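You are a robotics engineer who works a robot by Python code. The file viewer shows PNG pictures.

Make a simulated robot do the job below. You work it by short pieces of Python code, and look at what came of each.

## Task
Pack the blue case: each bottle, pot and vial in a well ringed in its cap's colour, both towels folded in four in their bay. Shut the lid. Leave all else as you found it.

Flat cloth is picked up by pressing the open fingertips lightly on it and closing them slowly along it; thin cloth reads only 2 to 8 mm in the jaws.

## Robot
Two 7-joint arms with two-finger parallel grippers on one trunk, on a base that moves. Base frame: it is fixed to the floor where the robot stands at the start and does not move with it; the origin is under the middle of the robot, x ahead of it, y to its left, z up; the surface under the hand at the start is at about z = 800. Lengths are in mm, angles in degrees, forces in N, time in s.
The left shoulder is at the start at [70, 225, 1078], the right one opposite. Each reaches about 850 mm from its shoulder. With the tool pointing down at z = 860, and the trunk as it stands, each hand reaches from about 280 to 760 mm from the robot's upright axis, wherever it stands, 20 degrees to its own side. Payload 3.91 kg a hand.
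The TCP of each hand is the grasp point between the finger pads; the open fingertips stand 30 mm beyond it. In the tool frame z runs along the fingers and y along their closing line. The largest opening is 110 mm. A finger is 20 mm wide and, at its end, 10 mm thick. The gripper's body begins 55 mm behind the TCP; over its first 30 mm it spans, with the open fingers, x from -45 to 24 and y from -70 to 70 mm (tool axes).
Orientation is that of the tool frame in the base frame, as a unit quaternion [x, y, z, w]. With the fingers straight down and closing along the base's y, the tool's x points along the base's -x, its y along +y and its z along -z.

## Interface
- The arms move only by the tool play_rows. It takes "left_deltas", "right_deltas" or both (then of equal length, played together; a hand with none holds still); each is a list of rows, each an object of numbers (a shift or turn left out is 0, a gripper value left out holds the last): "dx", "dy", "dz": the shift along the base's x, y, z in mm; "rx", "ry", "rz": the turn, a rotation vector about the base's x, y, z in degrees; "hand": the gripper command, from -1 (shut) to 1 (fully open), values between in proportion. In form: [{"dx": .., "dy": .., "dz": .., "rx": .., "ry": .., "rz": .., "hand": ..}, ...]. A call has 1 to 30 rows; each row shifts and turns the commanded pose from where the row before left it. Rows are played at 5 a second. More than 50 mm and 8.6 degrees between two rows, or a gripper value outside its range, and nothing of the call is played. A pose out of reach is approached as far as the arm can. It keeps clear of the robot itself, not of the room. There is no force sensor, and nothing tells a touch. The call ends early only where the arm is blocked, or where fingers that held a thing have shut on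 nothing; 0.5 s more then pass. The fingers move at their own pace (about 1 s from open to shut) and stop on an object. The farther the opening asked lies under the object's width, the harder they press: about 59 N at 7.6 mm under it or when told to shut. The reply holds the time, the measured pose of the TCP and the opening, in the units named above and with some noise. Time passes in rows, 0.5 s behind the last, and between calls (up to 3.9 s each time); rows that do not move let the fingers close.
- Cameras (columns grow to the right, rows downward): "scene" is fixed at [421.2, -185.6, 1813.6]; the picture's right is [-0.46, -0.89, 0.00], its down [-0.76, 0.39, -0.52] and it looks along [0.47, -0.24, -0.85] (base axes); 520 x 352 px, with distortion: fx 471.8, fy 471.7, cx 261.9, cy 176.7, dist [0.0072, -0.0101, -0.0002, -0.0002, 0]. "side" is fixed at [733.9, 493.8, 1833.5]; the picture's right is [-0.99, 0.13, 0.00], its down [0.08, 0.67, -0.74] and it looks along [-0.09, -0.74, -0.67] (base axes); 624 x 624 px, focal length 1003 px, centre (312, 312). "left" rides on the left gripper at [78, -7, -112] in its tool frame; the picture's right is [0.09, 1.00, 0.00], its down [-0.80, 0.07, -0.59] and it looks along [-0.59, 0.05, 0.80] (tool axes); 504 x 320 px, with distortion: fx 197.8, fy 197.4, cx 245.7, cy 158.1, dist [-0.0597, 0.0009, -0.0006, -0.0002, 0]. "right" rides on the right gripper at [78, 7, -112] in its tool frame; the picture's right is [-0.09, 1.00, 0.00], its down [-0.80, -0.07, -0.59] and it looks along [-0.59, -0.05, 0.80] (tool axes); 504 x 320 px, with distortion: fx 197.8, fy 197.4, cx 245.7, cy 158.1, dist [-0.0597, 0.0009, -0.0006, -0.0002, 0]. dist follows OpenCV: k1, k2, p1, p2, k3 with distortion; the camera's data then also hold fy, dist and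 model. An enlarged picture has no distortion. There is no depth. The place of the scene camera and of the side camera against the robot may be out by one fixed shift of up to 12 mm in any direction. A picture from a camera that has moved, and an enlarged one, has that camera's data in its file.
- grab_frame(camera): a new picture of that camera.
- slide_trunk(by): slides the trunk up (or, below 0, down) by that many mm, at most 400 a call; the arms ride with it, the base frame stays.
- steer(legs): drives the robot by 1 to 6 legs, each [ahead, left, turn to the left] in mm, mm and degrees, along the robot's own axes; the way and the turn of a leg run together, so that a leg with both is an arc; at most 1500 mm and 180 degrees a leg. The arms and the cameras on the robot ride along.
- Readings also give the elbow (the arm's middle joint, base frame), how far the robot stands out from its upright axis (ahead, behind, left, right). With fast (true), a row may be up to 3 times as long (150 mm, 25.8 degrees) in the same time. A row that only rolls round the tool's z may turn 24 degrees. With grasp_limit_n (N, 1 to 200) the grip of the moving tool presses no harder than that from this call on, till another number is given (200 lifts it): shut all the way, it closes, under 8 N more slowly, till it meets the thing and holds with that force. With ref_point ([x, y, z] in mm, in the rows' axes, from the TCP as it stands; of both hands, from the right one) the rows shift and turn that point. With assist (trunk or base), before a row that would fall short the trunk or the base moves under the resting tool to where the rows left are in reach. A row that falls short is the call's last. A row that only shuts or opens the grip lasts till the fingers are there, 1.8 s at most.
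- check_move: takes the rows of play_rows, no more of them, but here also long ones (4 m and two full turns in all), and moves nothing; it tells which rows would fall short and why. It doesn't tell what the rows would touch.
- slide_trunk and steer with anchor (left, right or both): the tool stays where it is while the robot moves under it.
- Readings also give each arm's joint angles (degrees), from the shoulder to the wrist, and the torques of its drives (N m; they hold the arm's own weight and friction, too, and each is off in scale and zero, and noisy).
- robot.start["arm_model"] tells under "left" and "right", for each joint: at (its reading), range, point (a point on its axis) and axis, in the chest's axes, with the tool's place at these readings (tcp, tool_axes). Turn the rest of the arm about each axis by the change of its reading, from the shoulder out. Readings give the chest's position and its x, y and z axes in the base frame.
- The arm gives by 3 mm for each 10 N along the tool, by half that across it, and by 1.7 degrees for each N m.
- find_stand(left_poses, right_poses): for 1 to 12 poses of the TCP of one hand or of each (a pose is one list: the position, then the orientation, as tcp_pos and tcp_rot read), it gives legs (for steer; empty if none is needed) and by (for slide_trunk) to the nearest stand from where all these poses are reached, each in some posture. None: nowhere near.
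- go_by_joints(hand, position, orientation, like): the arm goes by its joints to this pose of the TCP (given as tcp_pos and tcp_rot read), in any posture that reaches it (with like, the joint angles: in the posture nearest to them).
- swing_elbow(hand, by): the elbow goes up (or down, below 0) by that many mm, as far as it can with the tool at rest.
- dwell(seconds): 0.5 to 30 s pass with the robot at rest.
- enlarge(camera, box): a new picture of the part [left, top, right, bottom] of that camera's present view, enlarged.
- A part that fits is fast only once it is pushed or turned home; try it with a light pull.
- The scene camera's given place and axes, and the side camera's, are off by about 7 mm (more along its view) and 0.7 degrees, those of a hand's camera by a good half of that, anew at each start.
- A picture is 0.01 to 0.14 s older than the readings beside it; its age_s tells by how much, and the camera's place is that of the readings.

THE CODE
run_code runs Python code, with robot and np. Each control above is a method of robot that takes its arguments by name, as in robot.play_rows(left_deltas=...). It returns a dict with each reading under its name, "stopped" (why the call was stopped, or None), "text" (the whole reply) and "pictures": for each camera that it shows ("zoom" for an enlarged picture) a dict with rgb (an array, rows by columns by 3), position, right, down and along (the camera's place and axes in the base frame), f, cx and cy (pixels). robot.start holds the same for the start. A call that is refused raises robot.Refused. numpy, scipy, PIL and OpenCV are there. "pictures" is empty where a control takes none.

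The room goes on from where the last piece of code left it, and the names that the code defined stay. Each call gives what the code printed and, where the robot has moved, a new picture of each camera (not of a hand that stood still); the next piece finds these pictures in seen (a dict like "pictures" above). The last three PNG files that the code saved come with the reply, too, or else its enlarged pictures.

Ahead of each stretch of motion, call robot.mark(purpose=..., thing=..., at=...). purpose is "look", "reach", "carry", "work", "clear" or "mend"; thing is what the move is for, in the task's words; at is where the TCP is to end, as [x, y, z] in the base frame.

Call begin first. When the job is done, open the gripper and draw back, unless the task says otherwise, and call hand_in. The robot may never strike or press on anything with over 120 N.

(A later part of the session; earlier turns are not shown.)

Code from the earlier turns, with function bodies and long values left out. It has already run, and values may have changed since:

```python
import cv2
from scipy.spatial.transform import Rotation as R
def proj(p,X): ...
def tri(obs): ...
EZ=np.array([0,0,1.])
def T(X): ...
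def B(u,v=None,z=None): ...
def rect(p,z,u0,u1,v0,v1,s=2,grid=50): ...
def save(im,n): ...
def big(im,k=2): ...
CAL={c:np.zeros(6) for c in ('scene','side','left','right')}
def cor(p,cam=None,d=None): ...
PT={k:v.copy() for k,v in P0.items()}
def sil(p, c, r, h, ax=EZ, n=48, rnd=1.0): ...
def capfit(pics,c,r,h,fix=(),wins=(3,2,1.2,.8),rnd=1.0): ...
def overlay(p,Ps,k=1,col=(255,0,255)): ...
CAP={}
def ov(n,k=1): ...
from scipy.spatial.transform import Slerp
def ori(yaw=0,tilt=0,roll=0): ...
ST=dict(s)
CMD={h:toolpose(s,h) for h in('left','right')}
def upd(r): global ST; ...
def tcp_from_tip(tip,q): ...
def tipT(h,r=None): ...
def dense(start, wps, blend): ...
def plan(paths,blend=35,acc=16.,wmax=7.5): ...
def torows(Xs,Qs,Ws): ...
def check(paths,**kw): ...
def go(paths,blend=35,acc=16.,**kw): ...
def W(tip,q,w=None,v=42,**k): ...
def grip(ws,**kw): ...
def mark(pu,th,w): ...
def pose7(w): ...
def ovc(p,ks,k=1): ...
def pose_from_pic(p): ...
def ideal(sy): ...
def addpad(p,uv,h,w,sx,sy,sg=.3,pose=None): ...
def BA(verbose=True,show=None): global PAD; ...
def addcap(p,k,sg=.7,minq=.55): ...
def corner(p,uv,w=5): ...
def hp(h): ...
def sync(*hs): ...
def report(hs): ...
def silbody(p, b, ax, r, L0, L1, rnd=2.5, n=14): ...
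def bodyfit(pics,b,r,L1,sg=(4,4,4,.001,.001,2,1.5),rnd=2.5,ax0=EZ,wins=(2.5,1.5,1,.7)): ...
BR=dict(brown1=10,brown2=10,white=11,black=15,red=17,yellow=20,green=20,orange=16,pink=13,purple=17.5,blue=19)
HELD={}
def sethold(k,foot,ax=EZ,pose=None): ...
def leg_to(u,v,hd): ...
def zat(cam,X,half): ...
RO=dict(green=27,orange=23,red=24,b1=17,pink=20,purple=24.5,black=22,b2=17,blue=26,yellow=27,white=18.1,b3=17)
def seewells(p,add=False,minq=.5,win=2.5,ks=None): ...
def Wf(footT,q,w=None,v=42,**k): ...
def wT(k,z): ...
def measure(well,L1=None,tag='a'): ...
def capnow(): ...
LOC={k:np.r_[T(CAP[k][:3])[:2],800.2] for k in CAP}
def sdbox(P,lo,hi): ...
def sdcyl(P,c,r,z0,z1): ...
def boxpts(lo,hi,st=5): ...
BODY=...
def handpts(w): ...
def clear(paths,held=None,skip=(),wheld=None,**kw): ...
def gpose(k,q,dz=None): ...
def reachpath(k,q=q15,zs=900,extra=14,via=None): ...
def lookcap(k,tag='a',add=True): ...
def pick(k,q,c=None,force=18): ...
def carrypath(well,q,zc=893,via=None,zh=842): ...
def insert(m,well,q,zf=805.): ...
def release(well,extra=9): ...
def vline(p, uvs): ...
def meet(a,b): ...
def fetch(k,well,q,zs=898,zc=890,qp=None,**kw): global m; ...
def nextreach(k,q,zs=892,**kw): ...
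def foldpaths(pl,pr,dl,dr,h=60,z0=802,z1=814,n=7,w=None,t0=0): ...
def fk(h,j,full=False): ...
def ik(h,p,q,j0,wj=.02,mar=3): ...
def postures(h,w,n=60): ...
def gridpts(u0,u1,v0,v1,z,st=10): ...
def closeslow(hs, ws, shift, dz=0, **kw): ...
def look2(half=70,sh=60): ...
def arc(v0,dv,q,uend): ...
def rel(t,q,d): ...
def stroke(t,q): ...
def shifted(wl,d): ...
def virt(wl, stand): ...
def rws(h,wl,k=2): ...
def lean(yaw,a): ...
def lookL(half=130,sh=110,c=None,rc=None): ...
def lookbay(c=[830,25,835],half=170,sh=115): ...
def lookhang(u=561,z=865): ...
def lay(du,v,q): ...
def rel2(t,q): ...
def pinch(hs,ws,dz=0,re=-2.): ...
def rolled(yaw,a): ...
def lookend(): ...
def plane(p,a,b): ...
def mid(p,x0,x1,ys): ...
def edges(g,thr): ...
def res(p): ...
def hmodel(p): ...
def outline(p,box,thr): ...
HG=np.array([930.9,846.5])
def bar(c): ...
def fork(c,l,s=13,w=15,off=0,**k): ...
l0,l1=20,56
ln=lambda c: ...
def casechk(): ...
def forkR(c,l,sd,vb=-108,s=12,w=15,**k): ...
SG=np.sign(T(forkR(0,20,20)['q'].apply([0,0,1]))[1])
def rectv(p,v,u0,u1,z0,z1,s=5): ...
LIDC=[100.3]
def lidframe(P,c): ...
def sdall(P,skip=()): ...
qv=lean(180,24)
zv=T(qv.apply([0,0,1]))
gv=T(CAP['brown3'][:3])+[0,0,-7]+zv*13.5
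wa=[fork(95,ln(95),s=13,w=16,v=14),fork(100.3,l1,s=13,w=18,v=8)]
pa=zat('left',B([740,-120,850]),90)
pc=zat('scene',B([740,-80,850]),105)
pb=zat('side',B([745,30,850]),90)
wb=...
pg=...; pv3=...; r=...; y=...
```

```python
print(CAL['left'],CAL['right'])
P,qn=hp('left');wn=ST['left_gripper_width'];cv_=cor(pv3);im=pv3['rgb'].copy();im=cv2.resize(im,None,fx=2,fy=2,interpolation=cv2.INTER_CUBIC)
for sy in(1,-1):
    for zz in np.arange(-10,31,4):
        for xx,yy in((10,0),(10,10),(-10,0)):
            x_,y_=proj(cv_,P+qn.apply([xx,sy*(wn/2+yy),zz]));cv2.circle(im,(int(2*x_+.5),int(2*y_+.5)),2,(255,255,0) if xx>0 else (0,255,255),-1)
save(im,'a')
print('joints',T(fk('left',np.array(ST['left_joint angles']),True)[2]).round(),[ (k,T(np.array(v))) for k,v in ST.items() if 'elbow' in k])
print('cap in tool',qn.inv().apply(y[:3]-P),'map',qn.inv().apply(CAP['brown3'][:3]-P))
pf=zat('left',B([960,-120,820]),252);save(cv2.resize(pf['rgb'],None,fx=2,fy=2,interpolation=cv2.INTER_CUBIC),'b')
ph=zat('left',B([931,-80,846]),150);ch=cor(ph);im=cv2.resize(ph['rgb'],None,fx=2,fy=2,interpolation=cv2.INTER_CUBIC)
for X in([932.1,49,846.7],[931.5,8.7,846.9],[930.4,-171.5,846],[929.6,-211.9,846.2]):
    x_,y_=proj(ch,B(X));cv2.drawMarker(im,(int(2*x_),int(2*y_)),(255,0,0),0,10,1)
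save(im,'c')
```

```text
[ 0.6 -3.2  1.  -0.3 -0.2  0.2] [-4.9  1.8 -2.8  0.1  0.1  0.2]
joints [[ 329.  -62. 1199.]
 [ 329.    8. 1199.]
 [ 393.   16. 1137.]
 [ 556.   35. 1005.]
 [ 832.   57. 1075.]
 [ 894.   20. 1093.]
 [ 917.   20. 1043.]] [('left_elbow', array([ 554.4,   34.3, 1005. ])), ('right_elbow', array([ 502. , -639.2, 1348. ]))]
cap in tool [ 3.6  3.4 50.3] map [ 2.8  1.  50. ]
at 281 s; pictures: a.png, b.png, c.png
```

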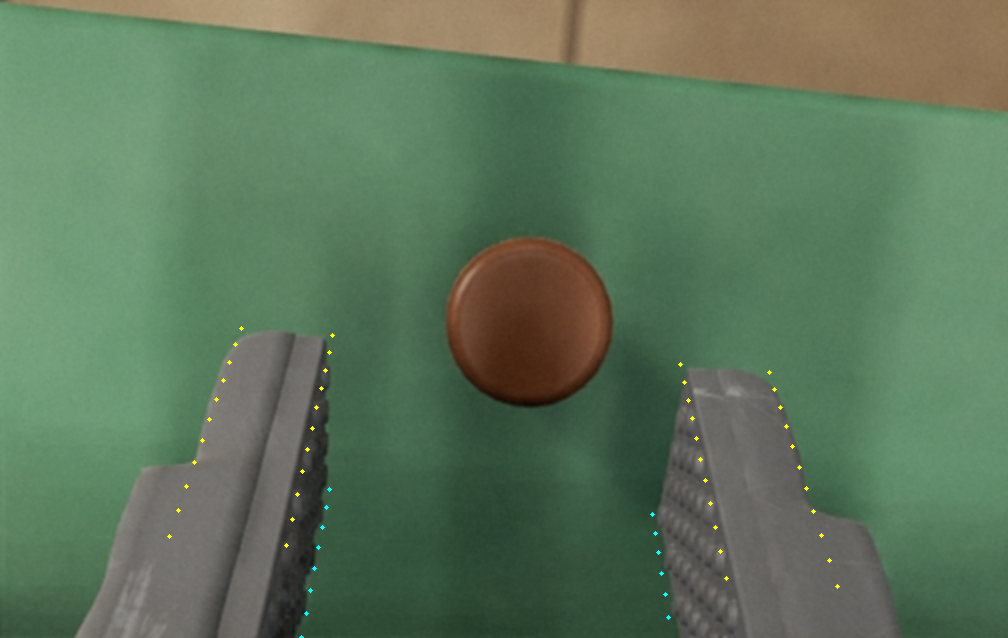

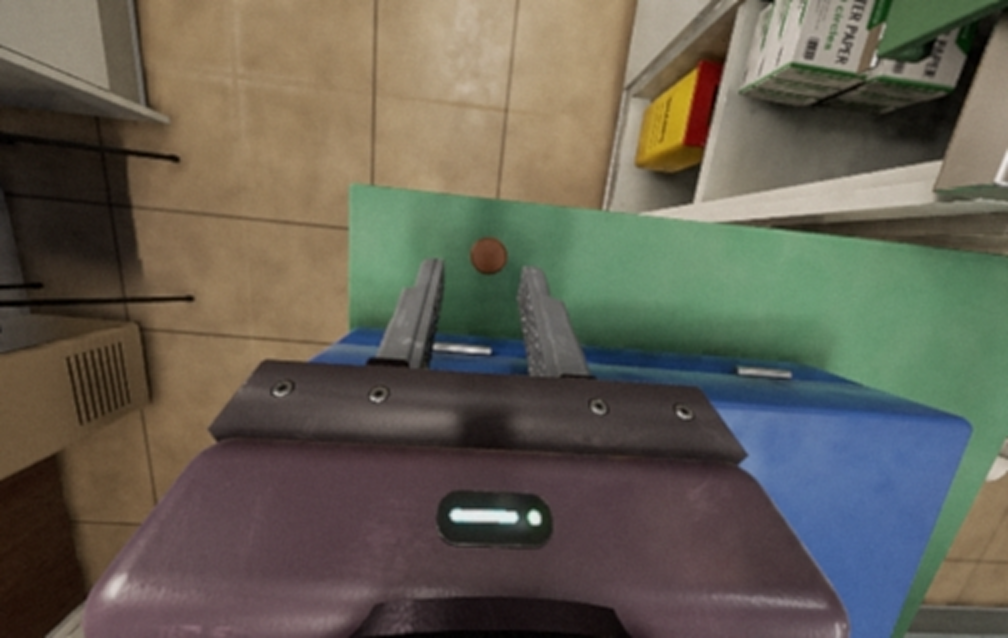

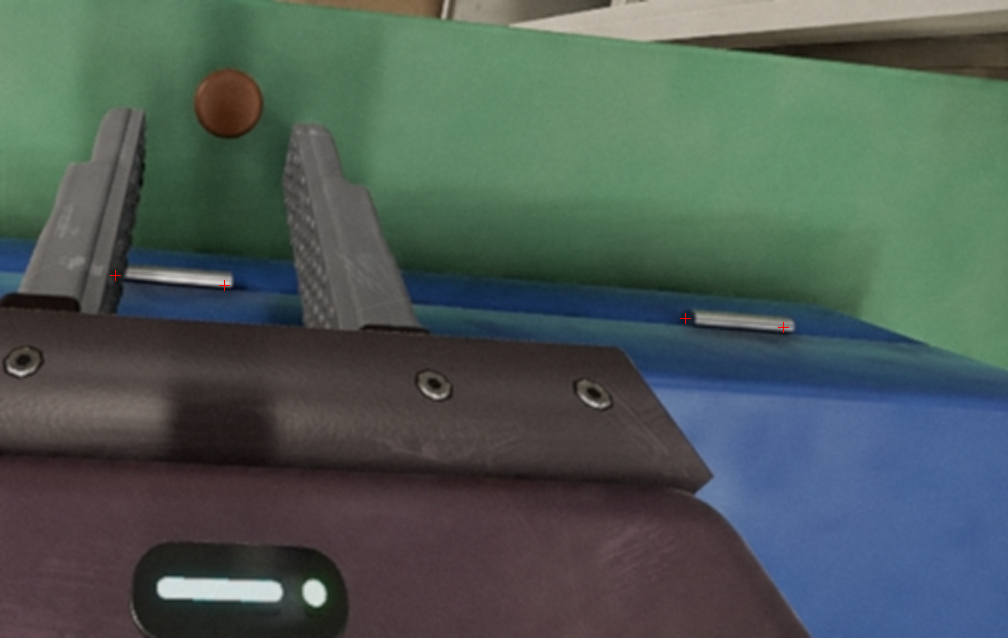

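```python
cV=y[:3].copy();gv=T(cV)+[0,-0.9,-7.5]+zv*13.5
mark('reach','brown-capped vial',W(gv,qv));r=go({'left':[W(gv,qv,v=18)]})
poseV=hp('left');print('cap in tool',poseV[1].inv().apply(cV-poseV[0]))
if not r['stopped'] and np.linalg.norm(poseV[0]-CMD['left'][0])<2.2:
    r=grip({'left':0},grasp_limit_n=18)
    sethold('brown3',np.r_[cV[:2],800.5],EZ,poseV);HELD['foot'][1]*=.3;print(HELD)
a=zat('left',cV+[0,0,-10],70);b=zat('side',cV+[0,0,-25],55)
save(np.hstack([b['rgb'],np.vstack([a['rgb'],np.zeros((624-a['rgb'].shape[0],504,3),np.uint8)])]),'a')
```

```text
4 rows, t 281.7
left tip [1003.4   13.6  851.4] err [-0.21  0.02 -0.47] [ 0.12 -0.02 -0.04] w 38.5 J [  48.    7.   -4.   53.  -31.  -74. -150.]
cap in tool [ 3.4 -0.9  9.3]
left tip [1003.2   14.6  851.5] err [-0.33  1.21 -0.41] [-0.27  0.01  0.05] w 19.8 J [  48.    7.   -3.   53.  -31.  -74. -150.]
{'k': 'brown3', 'foot': array([-25.6,  -0.2,  74.4]), 'ax': array([ 0.4, -0. , -0.9])}
at 284 s; pictures: scene, left, side, a.png
```

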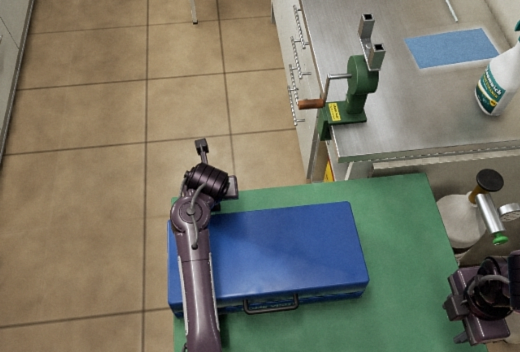

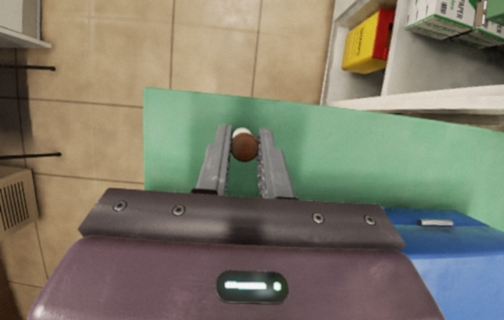

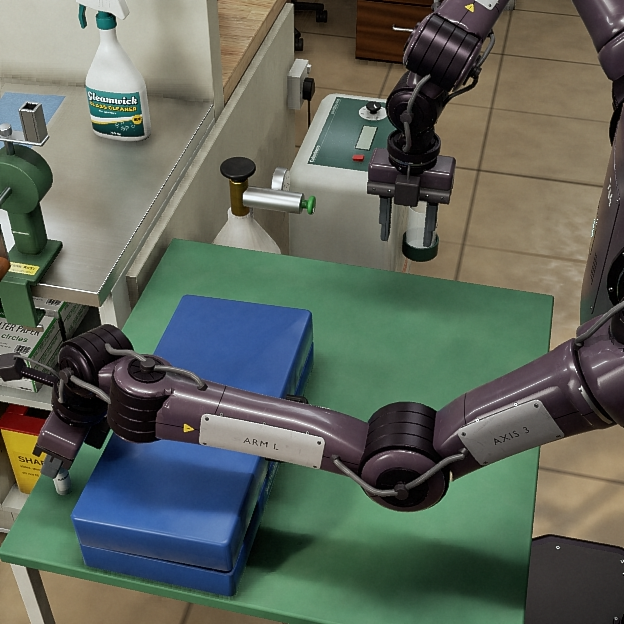

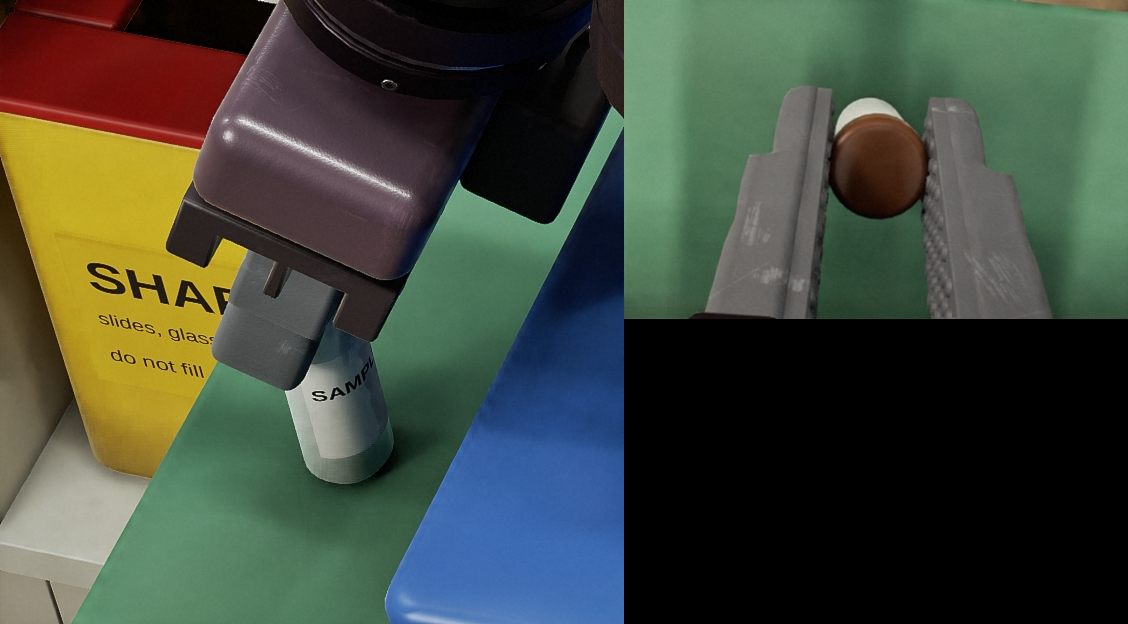

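```python
sync('left','right');LOC.pop('brown3');LIDC[0]=98.1
SD=26*SG;laR=25;lnR=lambda c:laR+(56-laR)*c/100
qw=ori(180,0)*ori(180,0).inv()*qv
wL=[Wf([998,14,840],qv,v=25,b=10),Wf([992,14,930],qv,b=28),Wf([712,45,928],qv)]
wR=[forkR(98.1,56,SD,s=-70,w=26,b=35),forkR(98.1,56,SD,s=-22,w=24)]
clear({'left':wL},held='brown3',wheld=20);clear({'right':wR+[forkR(98.1,56,SD,s=12,w=17)]})
r=check({'left':wL,'right':wR})
arcR=[forkR(98.1,56,SD,s=12,w=16)]+[forkR(c,lnR(c),SD) for c in np.linspace(92,0,14)]
r=check({'right':wR+arcR})
qb=R.from_rotvec([0,0,np.radians(-18)])*qv
r=check({'left':wL+[Wf([800,-200,905],qb),Wf(wT('b1',900),qb),Wf(wT('b1',805),qb)]})
for c in (98.1,50,0):
    LIDC[0]=c;w=forkR(c,lnR(c),SD);o=sdall(T(w['p']+w['q'].apply(handpts(15))));o2=sdall(T(w['p']+w['q'].apply(BODY)));print(c,{k:round(v.min(),1) for k,v in o.items() if v.min()<15},{k:round(v.min(),1) for k,v in o2.items() if v.min()<40})
LIDC[0]=98.1
```

```text
clear: [((0.5, 0.0), ('held', 'table')), ((11.8, 0.0), ('body', 'lid'))]
clear: [((3.5, 13.0), ('fing', 'handle')), ((4.5, 13.0), ('fing', 'lid'))]
Traceback (most recent call last):
  File "code122", line 7, in <module>
    r=check({'left':wL,'right':wR})
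  File "code10", line 49, in check
    pl=plan(paths,**kw);rows={h+'_deltas':torows(*v) for h,v in pl.items()};n=len(next(iter(rows.values())))
  File "code10", line 32, in plan
    ds=np.maximum(ds,np.maximum(np.maximum(dx,da*42/wmax),np.abs(np.diff(WW))*42/40));dt=np.maximum(dt,dx/VV[1:])
ValueError: operands could not be broadcast together with shapes (360,) (240,)
at 284 s; pictures: none, as the robot has not moved
```

```python
wL=[Wf([998,14,840],qv,v=25,b=10),Wf([992,14,930],qv,b=28),Wf([775,38,928],qv,b=20),Wf([712,45,928],qv)]
p0,q0=CMD['right'];e_=forkR(98.1,56,SD,s=-70,w=26,b=30)
def part(f_,**k): return dict(p=p0+(e_['p']-p0)*f_,q=Slerp([0,1],R.concatenate([q0,e_['q']]))(f_),w=49+(26-49)*f_,v=42,**k)
wR=[part(.04,b=0),part(.27,b=0),e_,forkR(98.1,56,SD,s=-22,w=24)]
r=check({'left':wL,'right':wR})
arcR=[forkR(98.1,56,SD,s=12,w=16)]+[forkR(c,lnR(c),SD) for c in np.linspace(92,0,14)]
r=check({'right':wR+arcR})
qb=R.from_rotvec([0,0,np.radians(-18)])*qv
r=check({'left':wL+[Wf([800,-200,905],qb),Wf(wT('b1',900),qb),Wf(wT('b1',805),qb)]})
for c in (98.1,50,0):
    LIDC[0]=c;w=forkR(c,lnR(c),SD);o=sdall(T(w['p']+w['q'].apply(handpts(15))));o2=sdall(T(w['p']+w['q'].apply(BODY)));print(c,{k:round(v.min(),1) for k,v in o.items() if v.min()<15},{k:round(v.min(),1) for k,v in o2.items() if v.min()<40})
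LIDC[0]=98.1
```

```text
14 rows: left hand would fall short: row 11, 12, 13, 14 (row 11: the arm would meet the robot's body; short by 35.0 mm and 0.0 degrees; another posture of the arm reaches the last pose; with assist the robot looks for a place from which the rows are in reach)
22 rows: every row is in reach
23 rows: every row is in reach
98.1 {'lid': np.float64(5.0), 'handle': np.float64(2.5)} {}
50 {'lid': np.float64(11.8), 'handle': np.float64(2.5)} {}
0 {'lid': np.float64(4.7), 'handle': np.float64(2.5)} {}
at 284 s; pictures: scene, side
```

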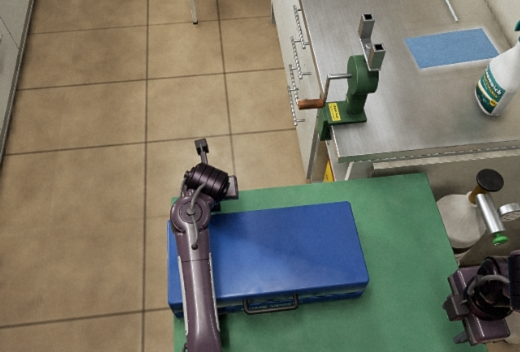

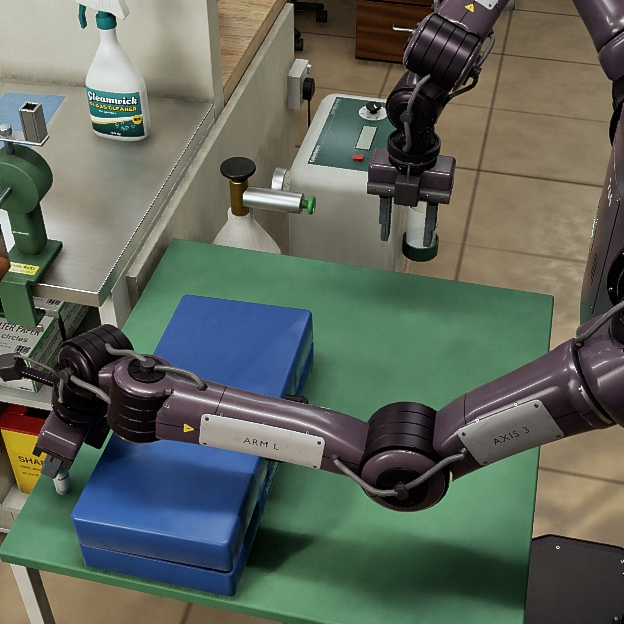

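```python
import io,contextlib
def chk(p):
    with contextlib.redirect_stdout(io.StringIO()): r=check(p)
    return r['text'][:230]
for tgt,yw in (([712,90,928],0),([715,120,928],0),([715,120,928],20),([715,120,928],-20),([740,110,960],0),([770,110,985],0),([760,200,925],0),([860,210,925],0),([712,45,928],-25),([712,45,928],25)):
    qx=R.from_rotvec([0,0,np.radians(yw)])*qv;s_=np.array([992,14,930.]);t_=np.array(tgt,float)
    wL=[Wf([998,14,840],qv,v=25,b=10),Wf(s_,qv,b=28),Wf(s_+.78*(t_-s_),R.from_rotvec([0,0,np.radians(yw*.78)])*qv,b=20),Wf(t_,qx)]
    print(tgt,yw,chk({'left':wL,'right':wR}))
postures('left',Wf([712,45,928],qv));print();postures('left',Wf(wT('b1',805),qb));
```

```text
[712, 90, 928] 0 left hand would fall short: row 11, 12, 13, 14 (row 11: the arm would meet the robot's body; short by 36.0 mm and 0.0 degrees; another posture of the arm reaches the last pose; with assist the robot looks for a place from which th
[715, 120, 928] 0 left hand would fall short: row 11, 12, 13, 14 (row 11: joint 6, 7 at its end (1 is at the shoulder); short by 37.0 mm and 0.0 degrees; another posture of the arm reaches the last pose; with assist the robot looks for a place from
[715, 120, 928] 20 left hand would fall short: row 12, 14 (row 12: joint 6, 7 at its end (1 is at the shoulder); short by 13.0 mm and 1.0 degrees; another posture of the arm reaches the last pose; with assist the robot looks for a place from which t
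[715, 120, 928] -20 left hand would fall short: row 9, 10, 11, 12, 13, 14 (row 9: the arm would meet the robot's body; short by 11.0 mm and 1.0 degrees; another posture of the arm reaches the last pose; with assist the robot looks for a place from wh
[740, 110, 960] 0 left hand would fall short: row 11, 12, 13 (row 11: joint 6, 7 at its end (1 is at the shoulder); short by 35.0 mm and 0.0 degrees; another posture of the arm reaches the last pose; with assist the robot looks for a place from whi
[770, 110, 985] 0 left hand would fall short: row 11, 12, 13, 14 (row 11: joint 6, 7 at its end (1 is at the shoulder); short by 30.0 mm and 0.0 degrees; another posture of the arm reaches the last pose; with assist the robot looks for a place from
[760, 200, 925] 0 left hand would fall short: row 11, 12, 13 (row 11: joint 6, 7 at its end (1 is at the shoulder); short by 14.0 mm and 0.0 degrees; another posture of the arm reaches the last pose; with assist the robot looks for a place from whi
[860, 210, 925] 0 every row is in reach
[712, 45, 928] -25 left hand would fall short: row 9, 10, 11, 12, 13, 14 (row 9: the arm would meet the robot's body; short by 26.0 mm and 2.0 degrees; another posture of the arm reaches the last pose; with assist the robot looks for a place from wh
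[712, 45, 928] 25 left hand would fall short: row 11, 12, 13, 14 (row 11: joint 6 at its end (1 is at the shoulder); short by 12.0 mm and 1.0 degrees; another posture of the arm reaches the last pose; with assist the robot looks for a place from wh
[-54. 112.  61. 130. -74.  -8. -31.] margin 10.0 elbow [ 437.  280. 1267.]
[-29. 123.  31. 131. -57.  -2. -27.] margin 13.0 elbow [ 427.  254. 1342.]
[-17. 144.  11. 133. -34.   3. -19.] margin 3.0 elbow [ 421.  182. 1427.]
[107.  70. -97. 129. -81. -11. -32.] margin 3.0 elbow [ 444.  284. 1231.]
[ 147.   60. -144.  131.  -61.   -3.  -28.] margin 3.0 elbow [ 429.  262. 1325.]

[ 33. -15. -26.  72.  23. -84. 169.] margin 3.0 elbow [499. -78. 967.]
[  34.  -11.  -24.   73.  -11.  -84. -160.] margin 12.0 elbow [507. -56. 966.]
[ 34. -20. -25.  68.  46. -81. 146.] margin 3.0 elbow [ 501. -103.  979.]
[  43.   -6.  -26.   65.  -55.  -78. -116.] margin 17.0 elbow [546. -32. 995.]
[ 53.  -0. -39.  60. -69. -64. -93.] margin 15.0 elbow [ 579.   -7. 1033.]
[ 74.   6. -77.  60. -68. -31. -66.] margin 16.0 elbow [ 619.   22. 1121.]
[  87.    6. -101.   63.  -60.  -13.  -51.] margin 24.0 elbow [ 628.   18. 1181.]
at 284 s; pictures: scene, side
```

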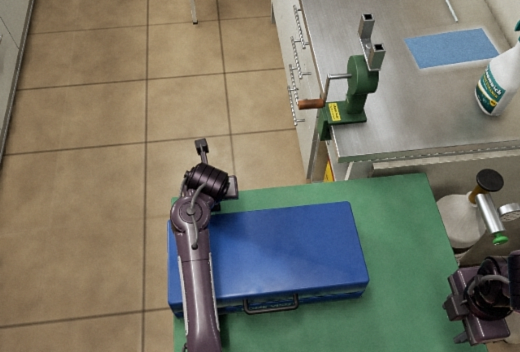

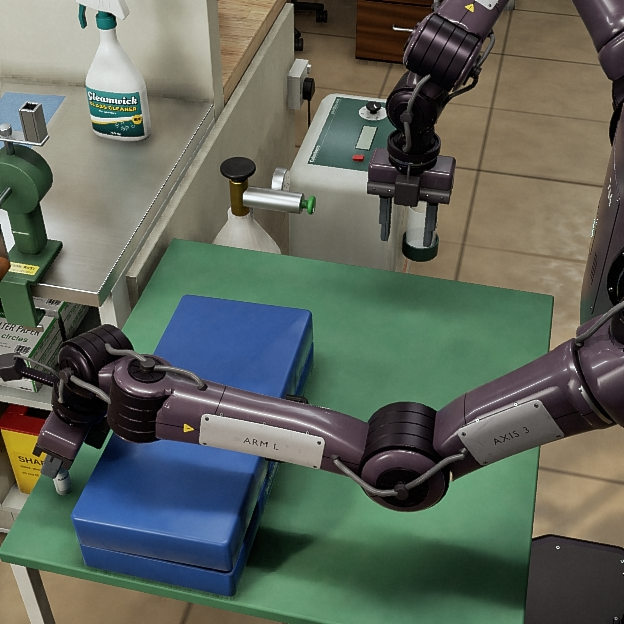

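```python
s_=np.array([994,20,925.]);t_=np.array([870,215,920.])
wL=[Wf([998,14,840],qv,v=25,b=10),Wf(s_,qv,b=35),Wf(s_+.7*(t_-s_),qv,b=20),Wf(t_,qv)]
wR=[part(.06,b=0),part(.36,b=0),e_,forkR(98.1,56,SD,s=-22,w=24)]
pp_={'left':wL,'right':wR}
clear({'left':wL},held='brown3',wheld=20);clear({'right':wR})
for c in (0,20,40,60,80):
    LIDC[0]=c;w=wL[-1];print(c,round(sdall(T(w['p']+w['q'].apply(np.vstack([BODY,handpts(20)]))))['lid'].min(),1),end='; ')
LIDC[0]=98.1
print(chk({'left':wL+[Wf([865,60,905],qv),Wf([880,-150,903],qb),Wf(wT('b1',900),qb),Wf(wT('b1',805),qb)]}))
r=check(pp_)
if 'every row' in r['text']:
    mark('carry','brown-capped vial',wL[-1]);r=go(pp_)
    print([(k,T(np.array(v))) for k,v in ST.items() if 'elbow' in k])
    pa=zat('right',B(bar(98.1)+[0,-10,0]),130);ca=cor(pa);im=cv2.resize(pa['rgb'],None,fx=2,fy=2,interpolation=cv2.INTER_CUBIC)
    def handle_at(c):
        Hm=hmodel([992.2,1031,-82,100.2,26.7,np.radians(10),6]);a=np.radians(c);du=Hm[:,0]-HG[0]-0.009*(Hm[:,1]+82);dz=Hm[:,2]-HG[1]
        u2=du*np.cos(a)-dz*np.sin(a);return np.c_[HG[0]+u2+0.009*(Hm[:,1]+82),Hm[:,1]+0.009*(du-u2),HG[1]+du*np.sin(a)+dz*np.cos(a)]
    for X in handle_at(98.1):
        x_,y_=proj(ca,B(X));cv2.circle(im,(int(2*x_+.5),int(2*y_+.5)),1,(255,255,0),-1)
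    save(im,'a')
```

```text
clear: [((0.5, 0.0), ('held', 'table')), ((11.8, 0.0), ('body', 'lid'))]
clear: [((14.5, 12.0), ('fing', 'handle'))]
0 102.9; 20 50.0; 40 36.9; 60 36.9; 80 79.2; every row is in reach
14 rows: every row is in reach
14 rows, t 286.9
left tip [875.3 214.7 971. ] err [ 0.03 -0.11  0.08] [ 0.14 -0.01  0.05] w 19.8 J [  48.    1.   44.   84.  -54. -109. -170.]
right tip [ 696.7 -114.2  893.2] err [0.15 1.14 0.33] [-0.45  0.23 -0.24] w 25.6 J [ 111.   -7. -131.  119.  -40.  -60.  103.]
[('left_elbow', array([ 556.9,   27.7, 1009. ])), ('right_elbow', array([ 609.4, -390.6, 1292. ]))]
at 287 s; pictures: scene, right, left, side, a.png
```

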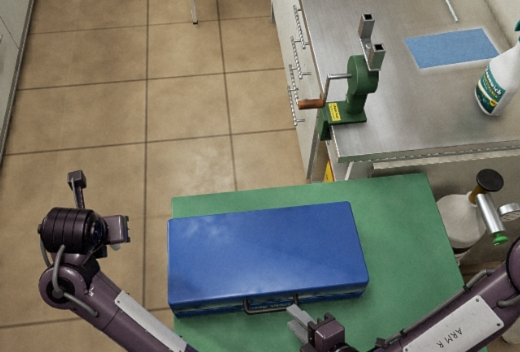

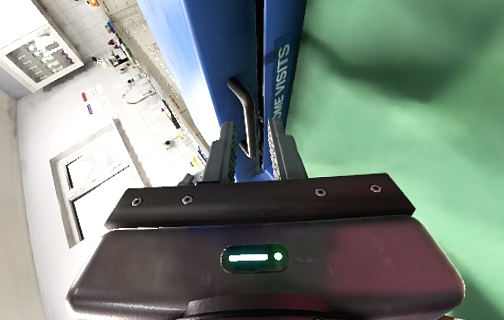

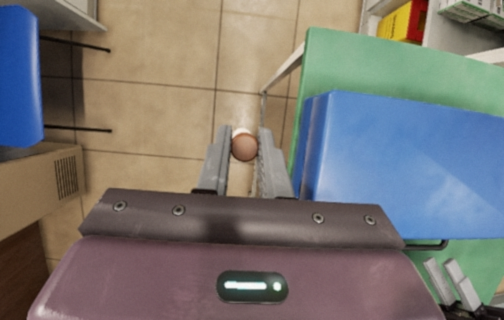

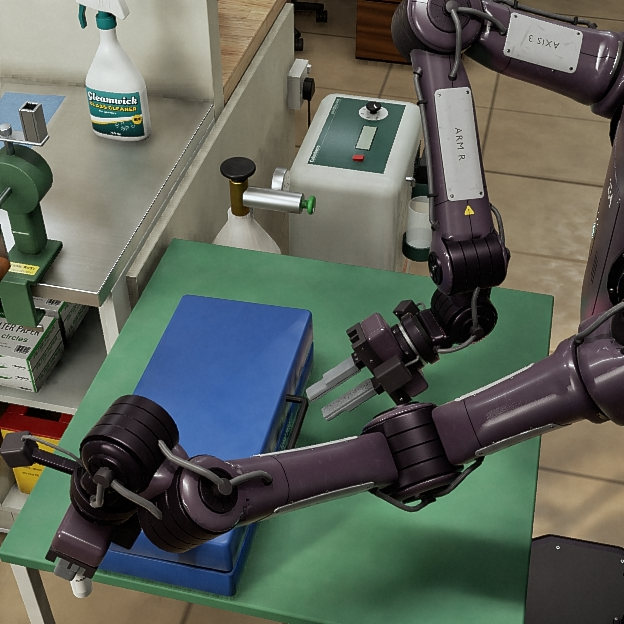

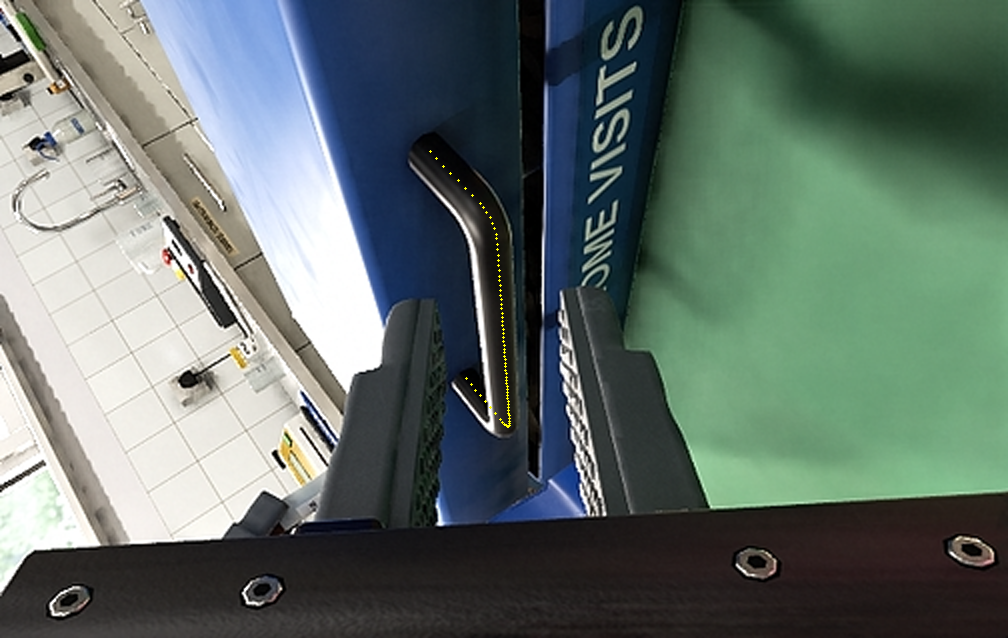

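```python
w1=[forkR(97.7,56,SD,s=0,w=21,v=16,b=0),forkR(97.7,56,SD,s=12,w=15,v=12)]
w2=[forkR(c,lnR(c),SD,v=(16 if c>90 else 28 if c>10 else 14)) for c in np.r_[94,np.linspace(88,12,12),6,0.2]]
r=check({'right':w1+w2})
if 'every row' in r['text']:
    mark('reach','lid',w1[-1]);r=go({'right':w1})
    if not r['stopped'] and np.linalg.norm(hp('right')[0]-CMD['right'][0])<2.5:
        mark('work','lid',w2[-1]);r=go({'right':w2},acc=10)
        print([(k,T(np.array(v))) for k,v in ST.items() if 'elbow' in k])
pb=zat('side',B([850,-100,870]),200);pa=zat('right',B(bar(0)),130);save(pb['rgb'],'a');save(pa['rgb'],'b');a=casechk()
```

```text
20 rows: every row is in reach
4 rows, t 288.6
right tip [722.5 -98.4 877.8] err [0.37 1.86 0.43] [-0.18  0.25 -0.18] w 14.0 J [ 108.   -7. -133.  113.  -30.  -58.   92.]
18 rows, t 293.2
right tip [1000.9 -101.9 1048.9] err [0.28 0.86 1.15] [-0.09 -0.1   0.14] w 14.0 J [ 108.  -12. -129.   33.  -35.   39.   68.]
[('left_elbow', array([ 558.1,   27.1, 1008. ])), ('right_elbow', array([ 607.3, -367.9, 1279. ]))]
case shift px ((0.05830512163902313, -0.005304182777905453), 0.8974115016607591) mm/px 0.23100620775925343
at 293 s; pictures: scene, right, side, a.png, b.png
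```

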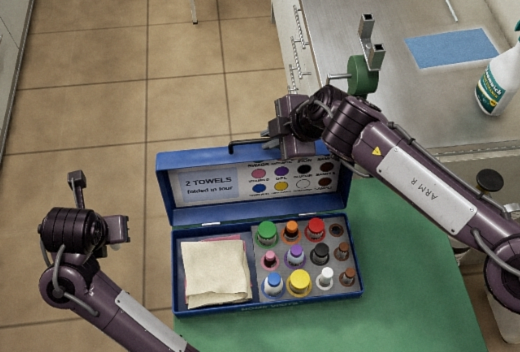

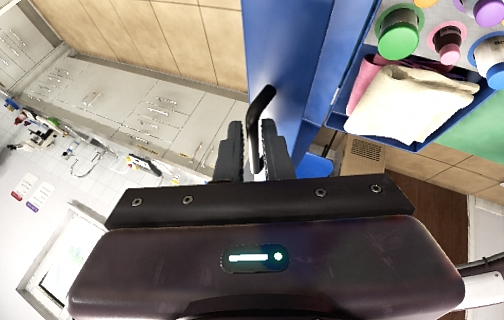

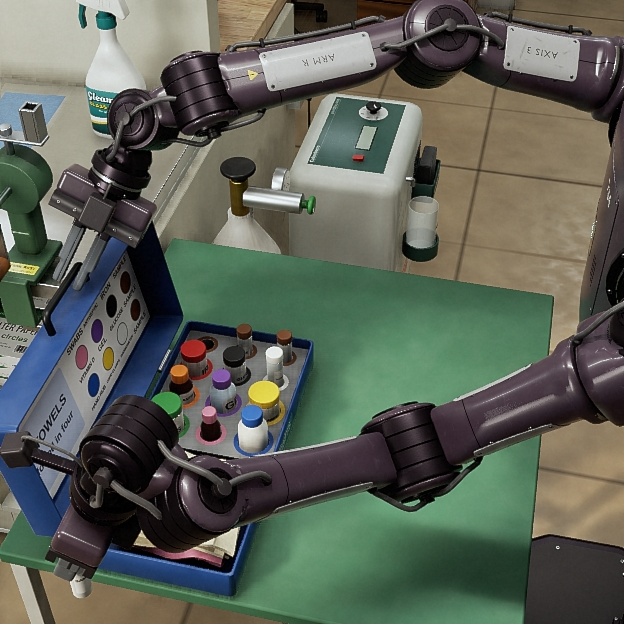

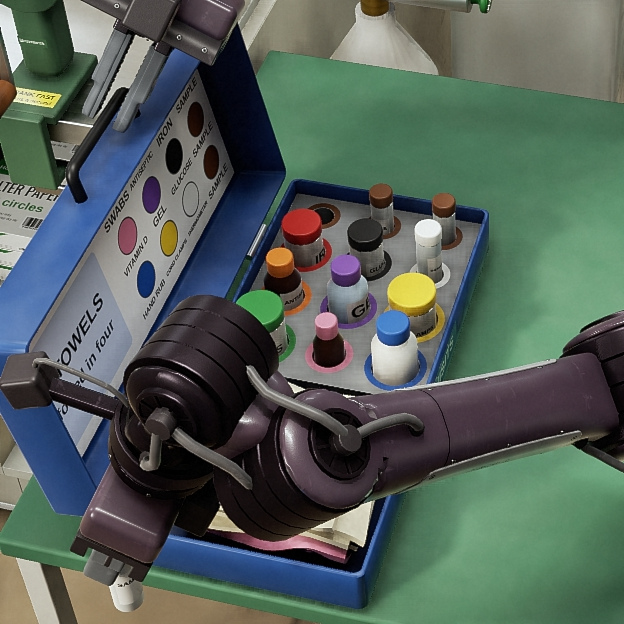

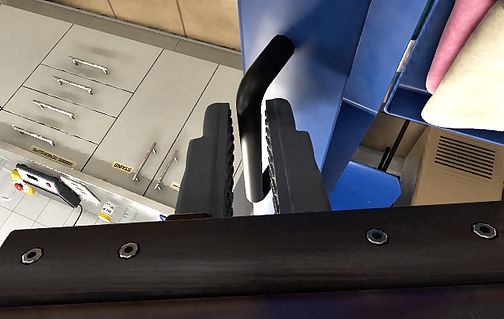

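```python
pc=zat('scene',B([830,-80,840]),108);save(rect(cor(pc),846,720,950,-300,135,2.6),'a')
pw=zat('side',PT['w_b1'],60);seewells(pw,minq=.3);save(pw['rgb'],'b')
sync('left','right');LIDC[0]=0
qP=ori(90,0)
pk=W([700,-470,1010],lean(90,10),w=49)
wR=[forkR(0.2,laR,SD,s=-25,w=20,v=25,b=18),W([880,-300,1085],forkR(0,laR,SD)['q'],w=30,b=60),pk]
clear({'right':wR});print(chk({'right':wR}))
wL=[Wf([868,100,908],qv,b=30),Wf([880,-150,902],R.from_rotvec([0,0,np.radians(-12)])*qv,b=40),Wf(wT('b1',898),qb,b=20),Wf(wT('b1',842),qb,v=25)]
clear({'left':wL},held='brown3',wheld=20);print(chk({'left':wL+[Wf(wT('b1',805),qb)]}))
c0=dict(CMD);CMD['left']=(wL[-1]['p'],wL[-1]['q']);clear({'left':[Wf(wT('b1',805),qb)]},held='brown3',wheld=31);CMD.update(c0)
```

```text
orange [ 0.02 -0.13] 0.38;  red [-0.11  0.01] 0.56;  b1 [-0.07 -0.08] 0.78;  purple [ 0.22 -0.47] 0.36;  black [-0.04 -0.04] 0.61;  b2 [-0.05 -0.03] 0.56;
clear: [((2.3, 0.0), ('fing', 'handle')), ((6.0, 0.0), ('fing', 'lid'))]
every row is in reach
clear: [((12.8, 15.5), ('held', 'wall'))]
left hand would fall short: row 12 (row 12: the arm would meet the robot's body; short by 18.0 mm and 1.0 degrees; another posture of the arm reaches the last pose; with assist the robot looks for a place from which the rows are i
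clear: [((4.5, 4.0), ('fing', 'red')), ((4.8, 4.0), ('fing', 'wall')), ((5.0, 4.0), ('held', 'table')), ((12.8, 0.0), ('held', 'wall'))]
at 293 s; pictures: scene, side, a.png, b.png
```

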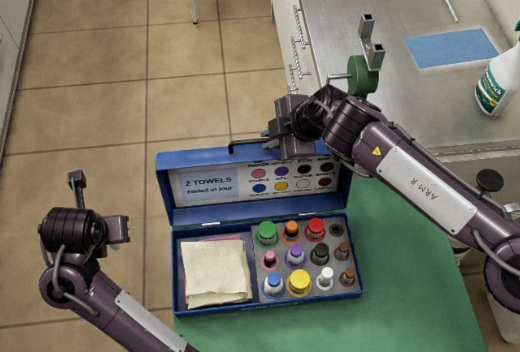

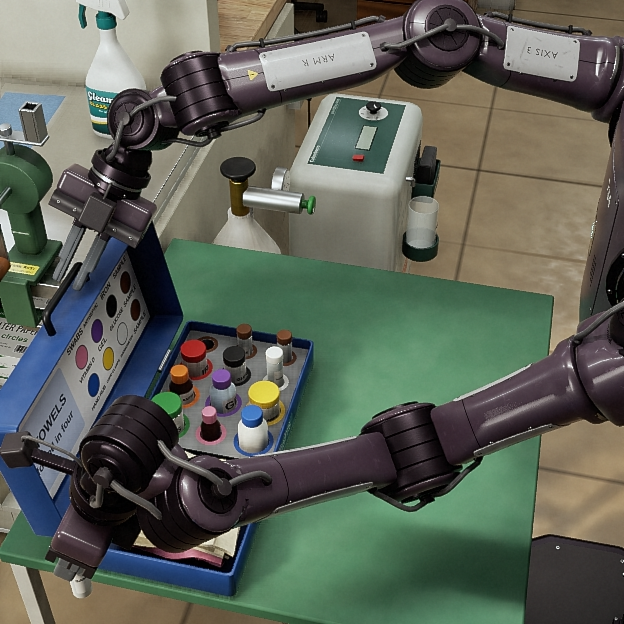

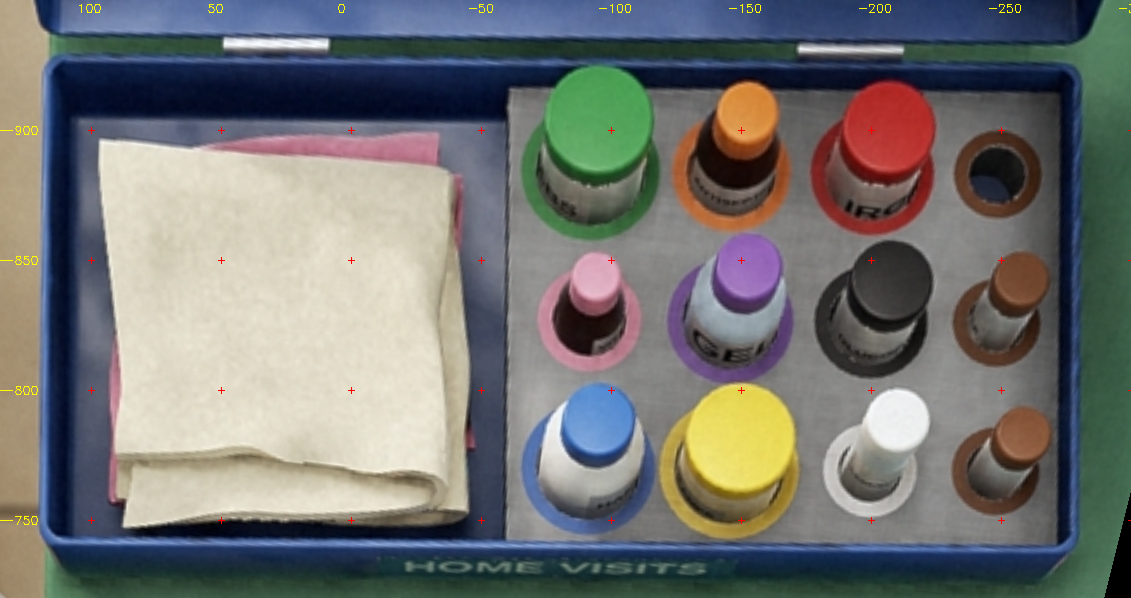

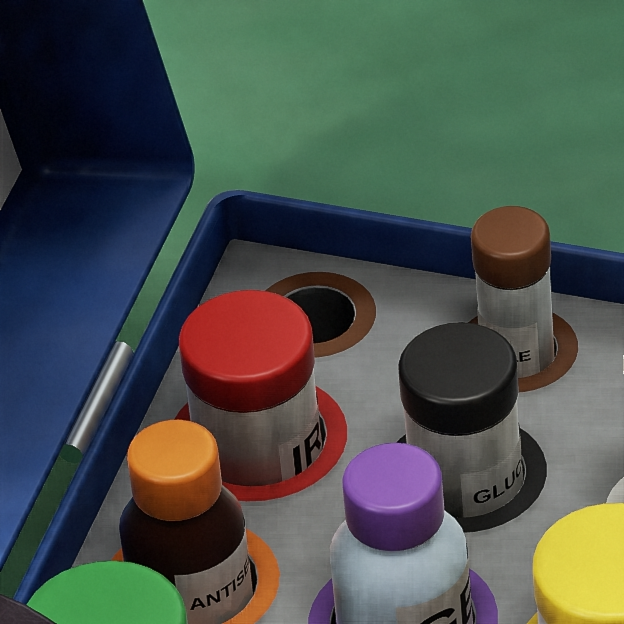

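```python
rz=lambda a,q_: R.from_rotvec([0,0,np.radians(a)])*q_
qb=rz(-14,qv)
qs=forkR(0,laR,SD)['q'];pk=W([720,-480,1010],Slerp([0,1],R.concatenate([qs,lean(90,10)]))(.8),w=49)
wR=[forkR(0.2,laR,SD,s=-25,w=20,v=25,b=18),W([880,-300,1085],qs,w=30,b=60),pk,pk,pk]
wL=[Wf([870,200,918],qv,b=0),Wf([870,90,908],qv,b=0),Wf([876,-100,903],rz(-8,qv),b=0),Wf(wT('b1',900),qb,b=22),Wf(wT('b1',842),qb,v=25)]
pp_={'left':wL,'right':wR}
clear({'left':wL},held='brown3',wheld=20);r=check(pp_)
def measureL(well,L1=25,tag='a'):
    k=HELD['k'];P,q=hp('left');f=P+q.apply(HELD['foot']);ax=q.apply(HELD['ax'])
    a=zat('left',f+[0,0,12],62);b=zat('side',f+[0,0,10],52);c=zat('scene',f+[0,0,10],43);pics=[cor(a),cor(b),cor(c)]
    print('foot pred',T(f),'well',T(PT['w_'+well]))
    print(' hand:',end='');dh=seewells(a,win=3,minq=.3);print(' side:',end='');ds=seewells(b,win=1.8,minq=.3)
    def ring(k_,r): an=np.arange(40)*np.pi/20;return PT['w_'+k_]+r*np.c_[np.cos(an),np.sin(an),0*an]
    ims=[overlay(p,[silbody(p,f,ax,BR[k],4,L1,2.5)[0],ring(well,RO[well])],s) for p,s in zip(pics,(2,1,1.5))]
    save(ims[0],'a');save(np.hstack([ims[1],np.vstack([ims[2],np.zeros((624-ims[2].shape[0],ims[2].shape[1],3),np.uint8)])]),'b')
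    return dict(a=a,b=b,c=c,dh=dh,ds=ds,pose=(P,q),f=f,ax=ax)
if 'every row' in r['text']:
    mark('carry','brown-capped vial',Wf(wT('b1',805),qb));r=go(pp_)
    print([(k,T(np.array(v))) for k,v in ST.items() if 'elbow' in k]);m=measureL('b1')
```

```text
clear: [((12.9, 15.2), ('held', 'wall'))]
20 rows: every row is in reach
20 rows, t 298.9
left tip [ 895.2 -254.   892.6] err [ 0.   -0.14 -0.34] [-0.08 -0.08 -0.27] w 19.8 J [  36.  -11.  -23.   76.  -18.  -90. -150.]
right tip [ 720.3 -479.7 1009.7] err [ 0.44  0.36 -0.29] [-0.14  0.26 -0.21] w 48.1 J [ 139.   62. -128.  120.  -73.   14.   55.]
[('left_elbow', array([514.9, -59.6, 974. ])), ('right_elbow', array([ 440.7, -700.7, 1309. ]))]
foot pred [ 890.2 -252.5  841.7] well [ 890.1 -252.2  830.1]
 hand:  b1 [ 0.39 -2.09] 0.64;
 side:  red [-0.16 -0.05] 0.65;  b1 [-0.12 -0.07] 0.64;  black [-0.06  0.03] 0.49;  b2 [-0.16 -0.06] 0.44;
at 299 s; pictures: scene, right, left, side, a.png, b.png
```

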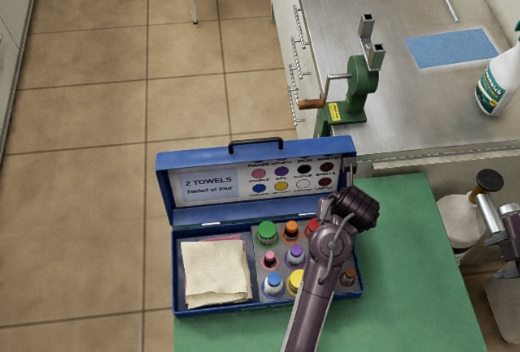

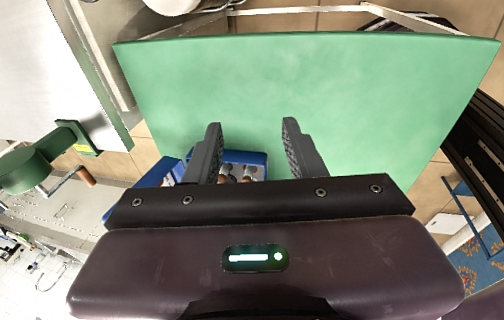

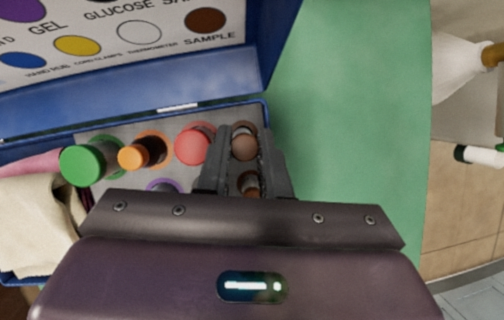

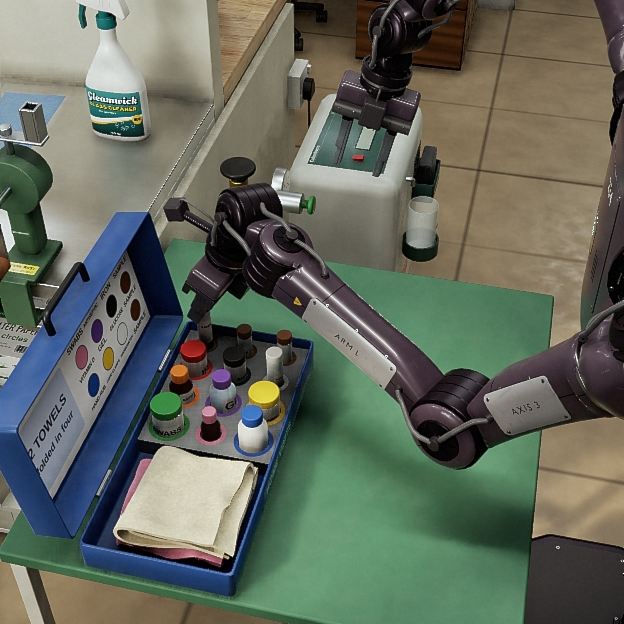

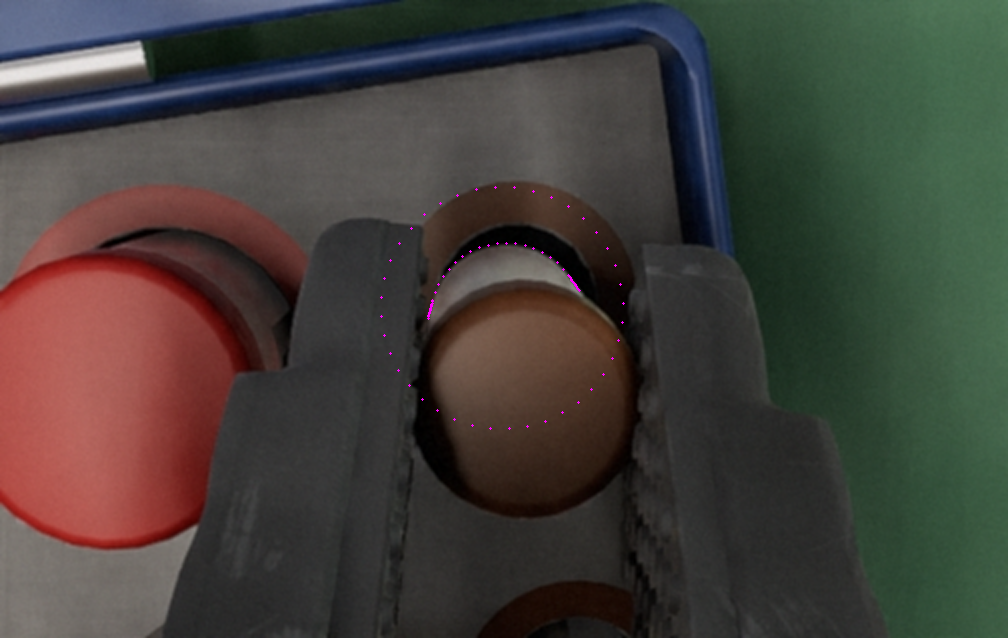

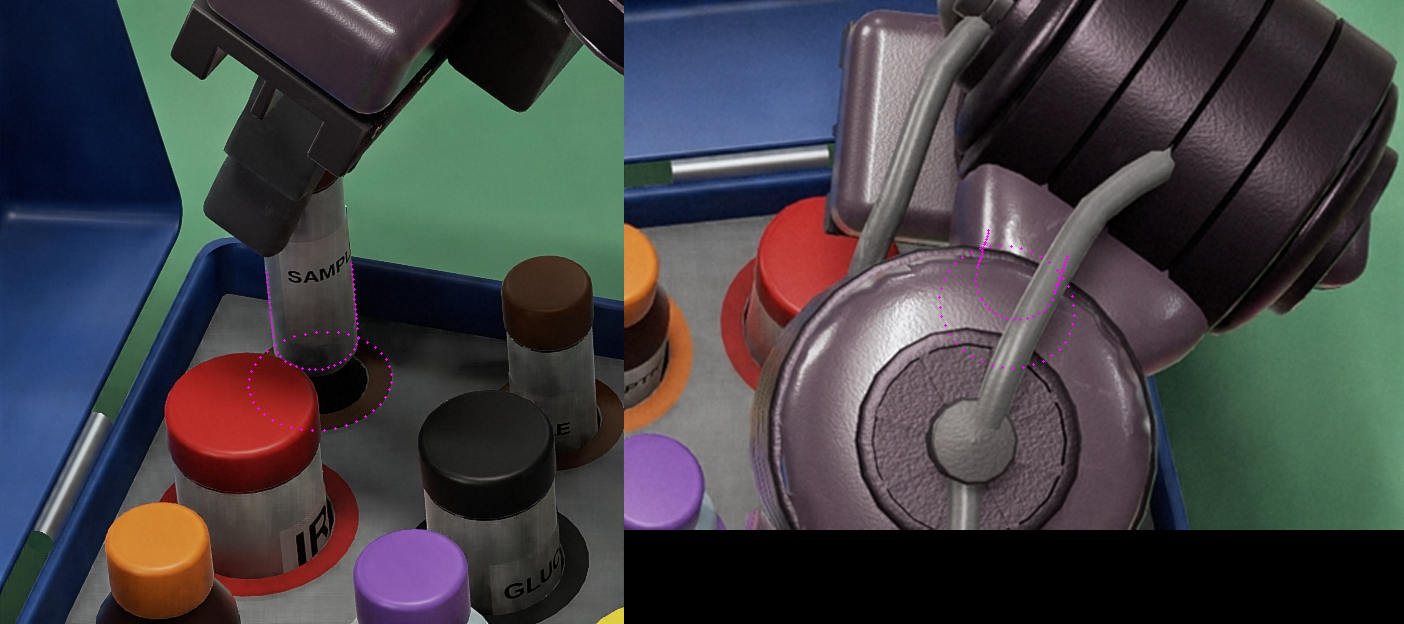

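```python
off=np.array([0.4,-2.0,0]);sync('left')
wi=[Wf(wT('b1',836)+off,qb,v=8,b=2),Wf(wT('b1',822)+off,qb,v=7,b=0),Wf(wT('b1',805)+off,qb,v=12)]
mark('carry','brown-capped vial',wi[-1]);r=go({'left':wi})
P,qq=hp('left');f=P+qq.apply(HELD['foot']);ax=qq.apply(HELD['ax']);cc=f+ax*71
a=zat('left',f+[0,0,42],62);b=zat('side',f+[0,0,40],52)
y,fq=capfit([cor(a)],cc,10.4,12,fix=(3,4),wins=(1.5,1,.8));print('foot',T(f),'cap pred',T(cc),'seen',T(y[:3]),fq)
save(np.hstack([overlay(cor(a),[sil(cor(a),cc,10.4,12,ax)[0]],2)[:624],b['rgb']]),'c')
```

```text
5 rows, t 300.2
left tip [ 895.4 -255.8  856.7] err [-0.18 -0.04  0.8 ] [ 0.01 -0.01  0.23] w 19.8 J [  35.   -9.  -25.   73.  -18.  -85. -148.]
foot [ 890.4 -254.2  805.8] cap pred [ 890.4 -254.2  876.8] seen [ 890.  -254.8  877.1] [0.92]
at 300 s; pictures: scene, left, side, c.png
```

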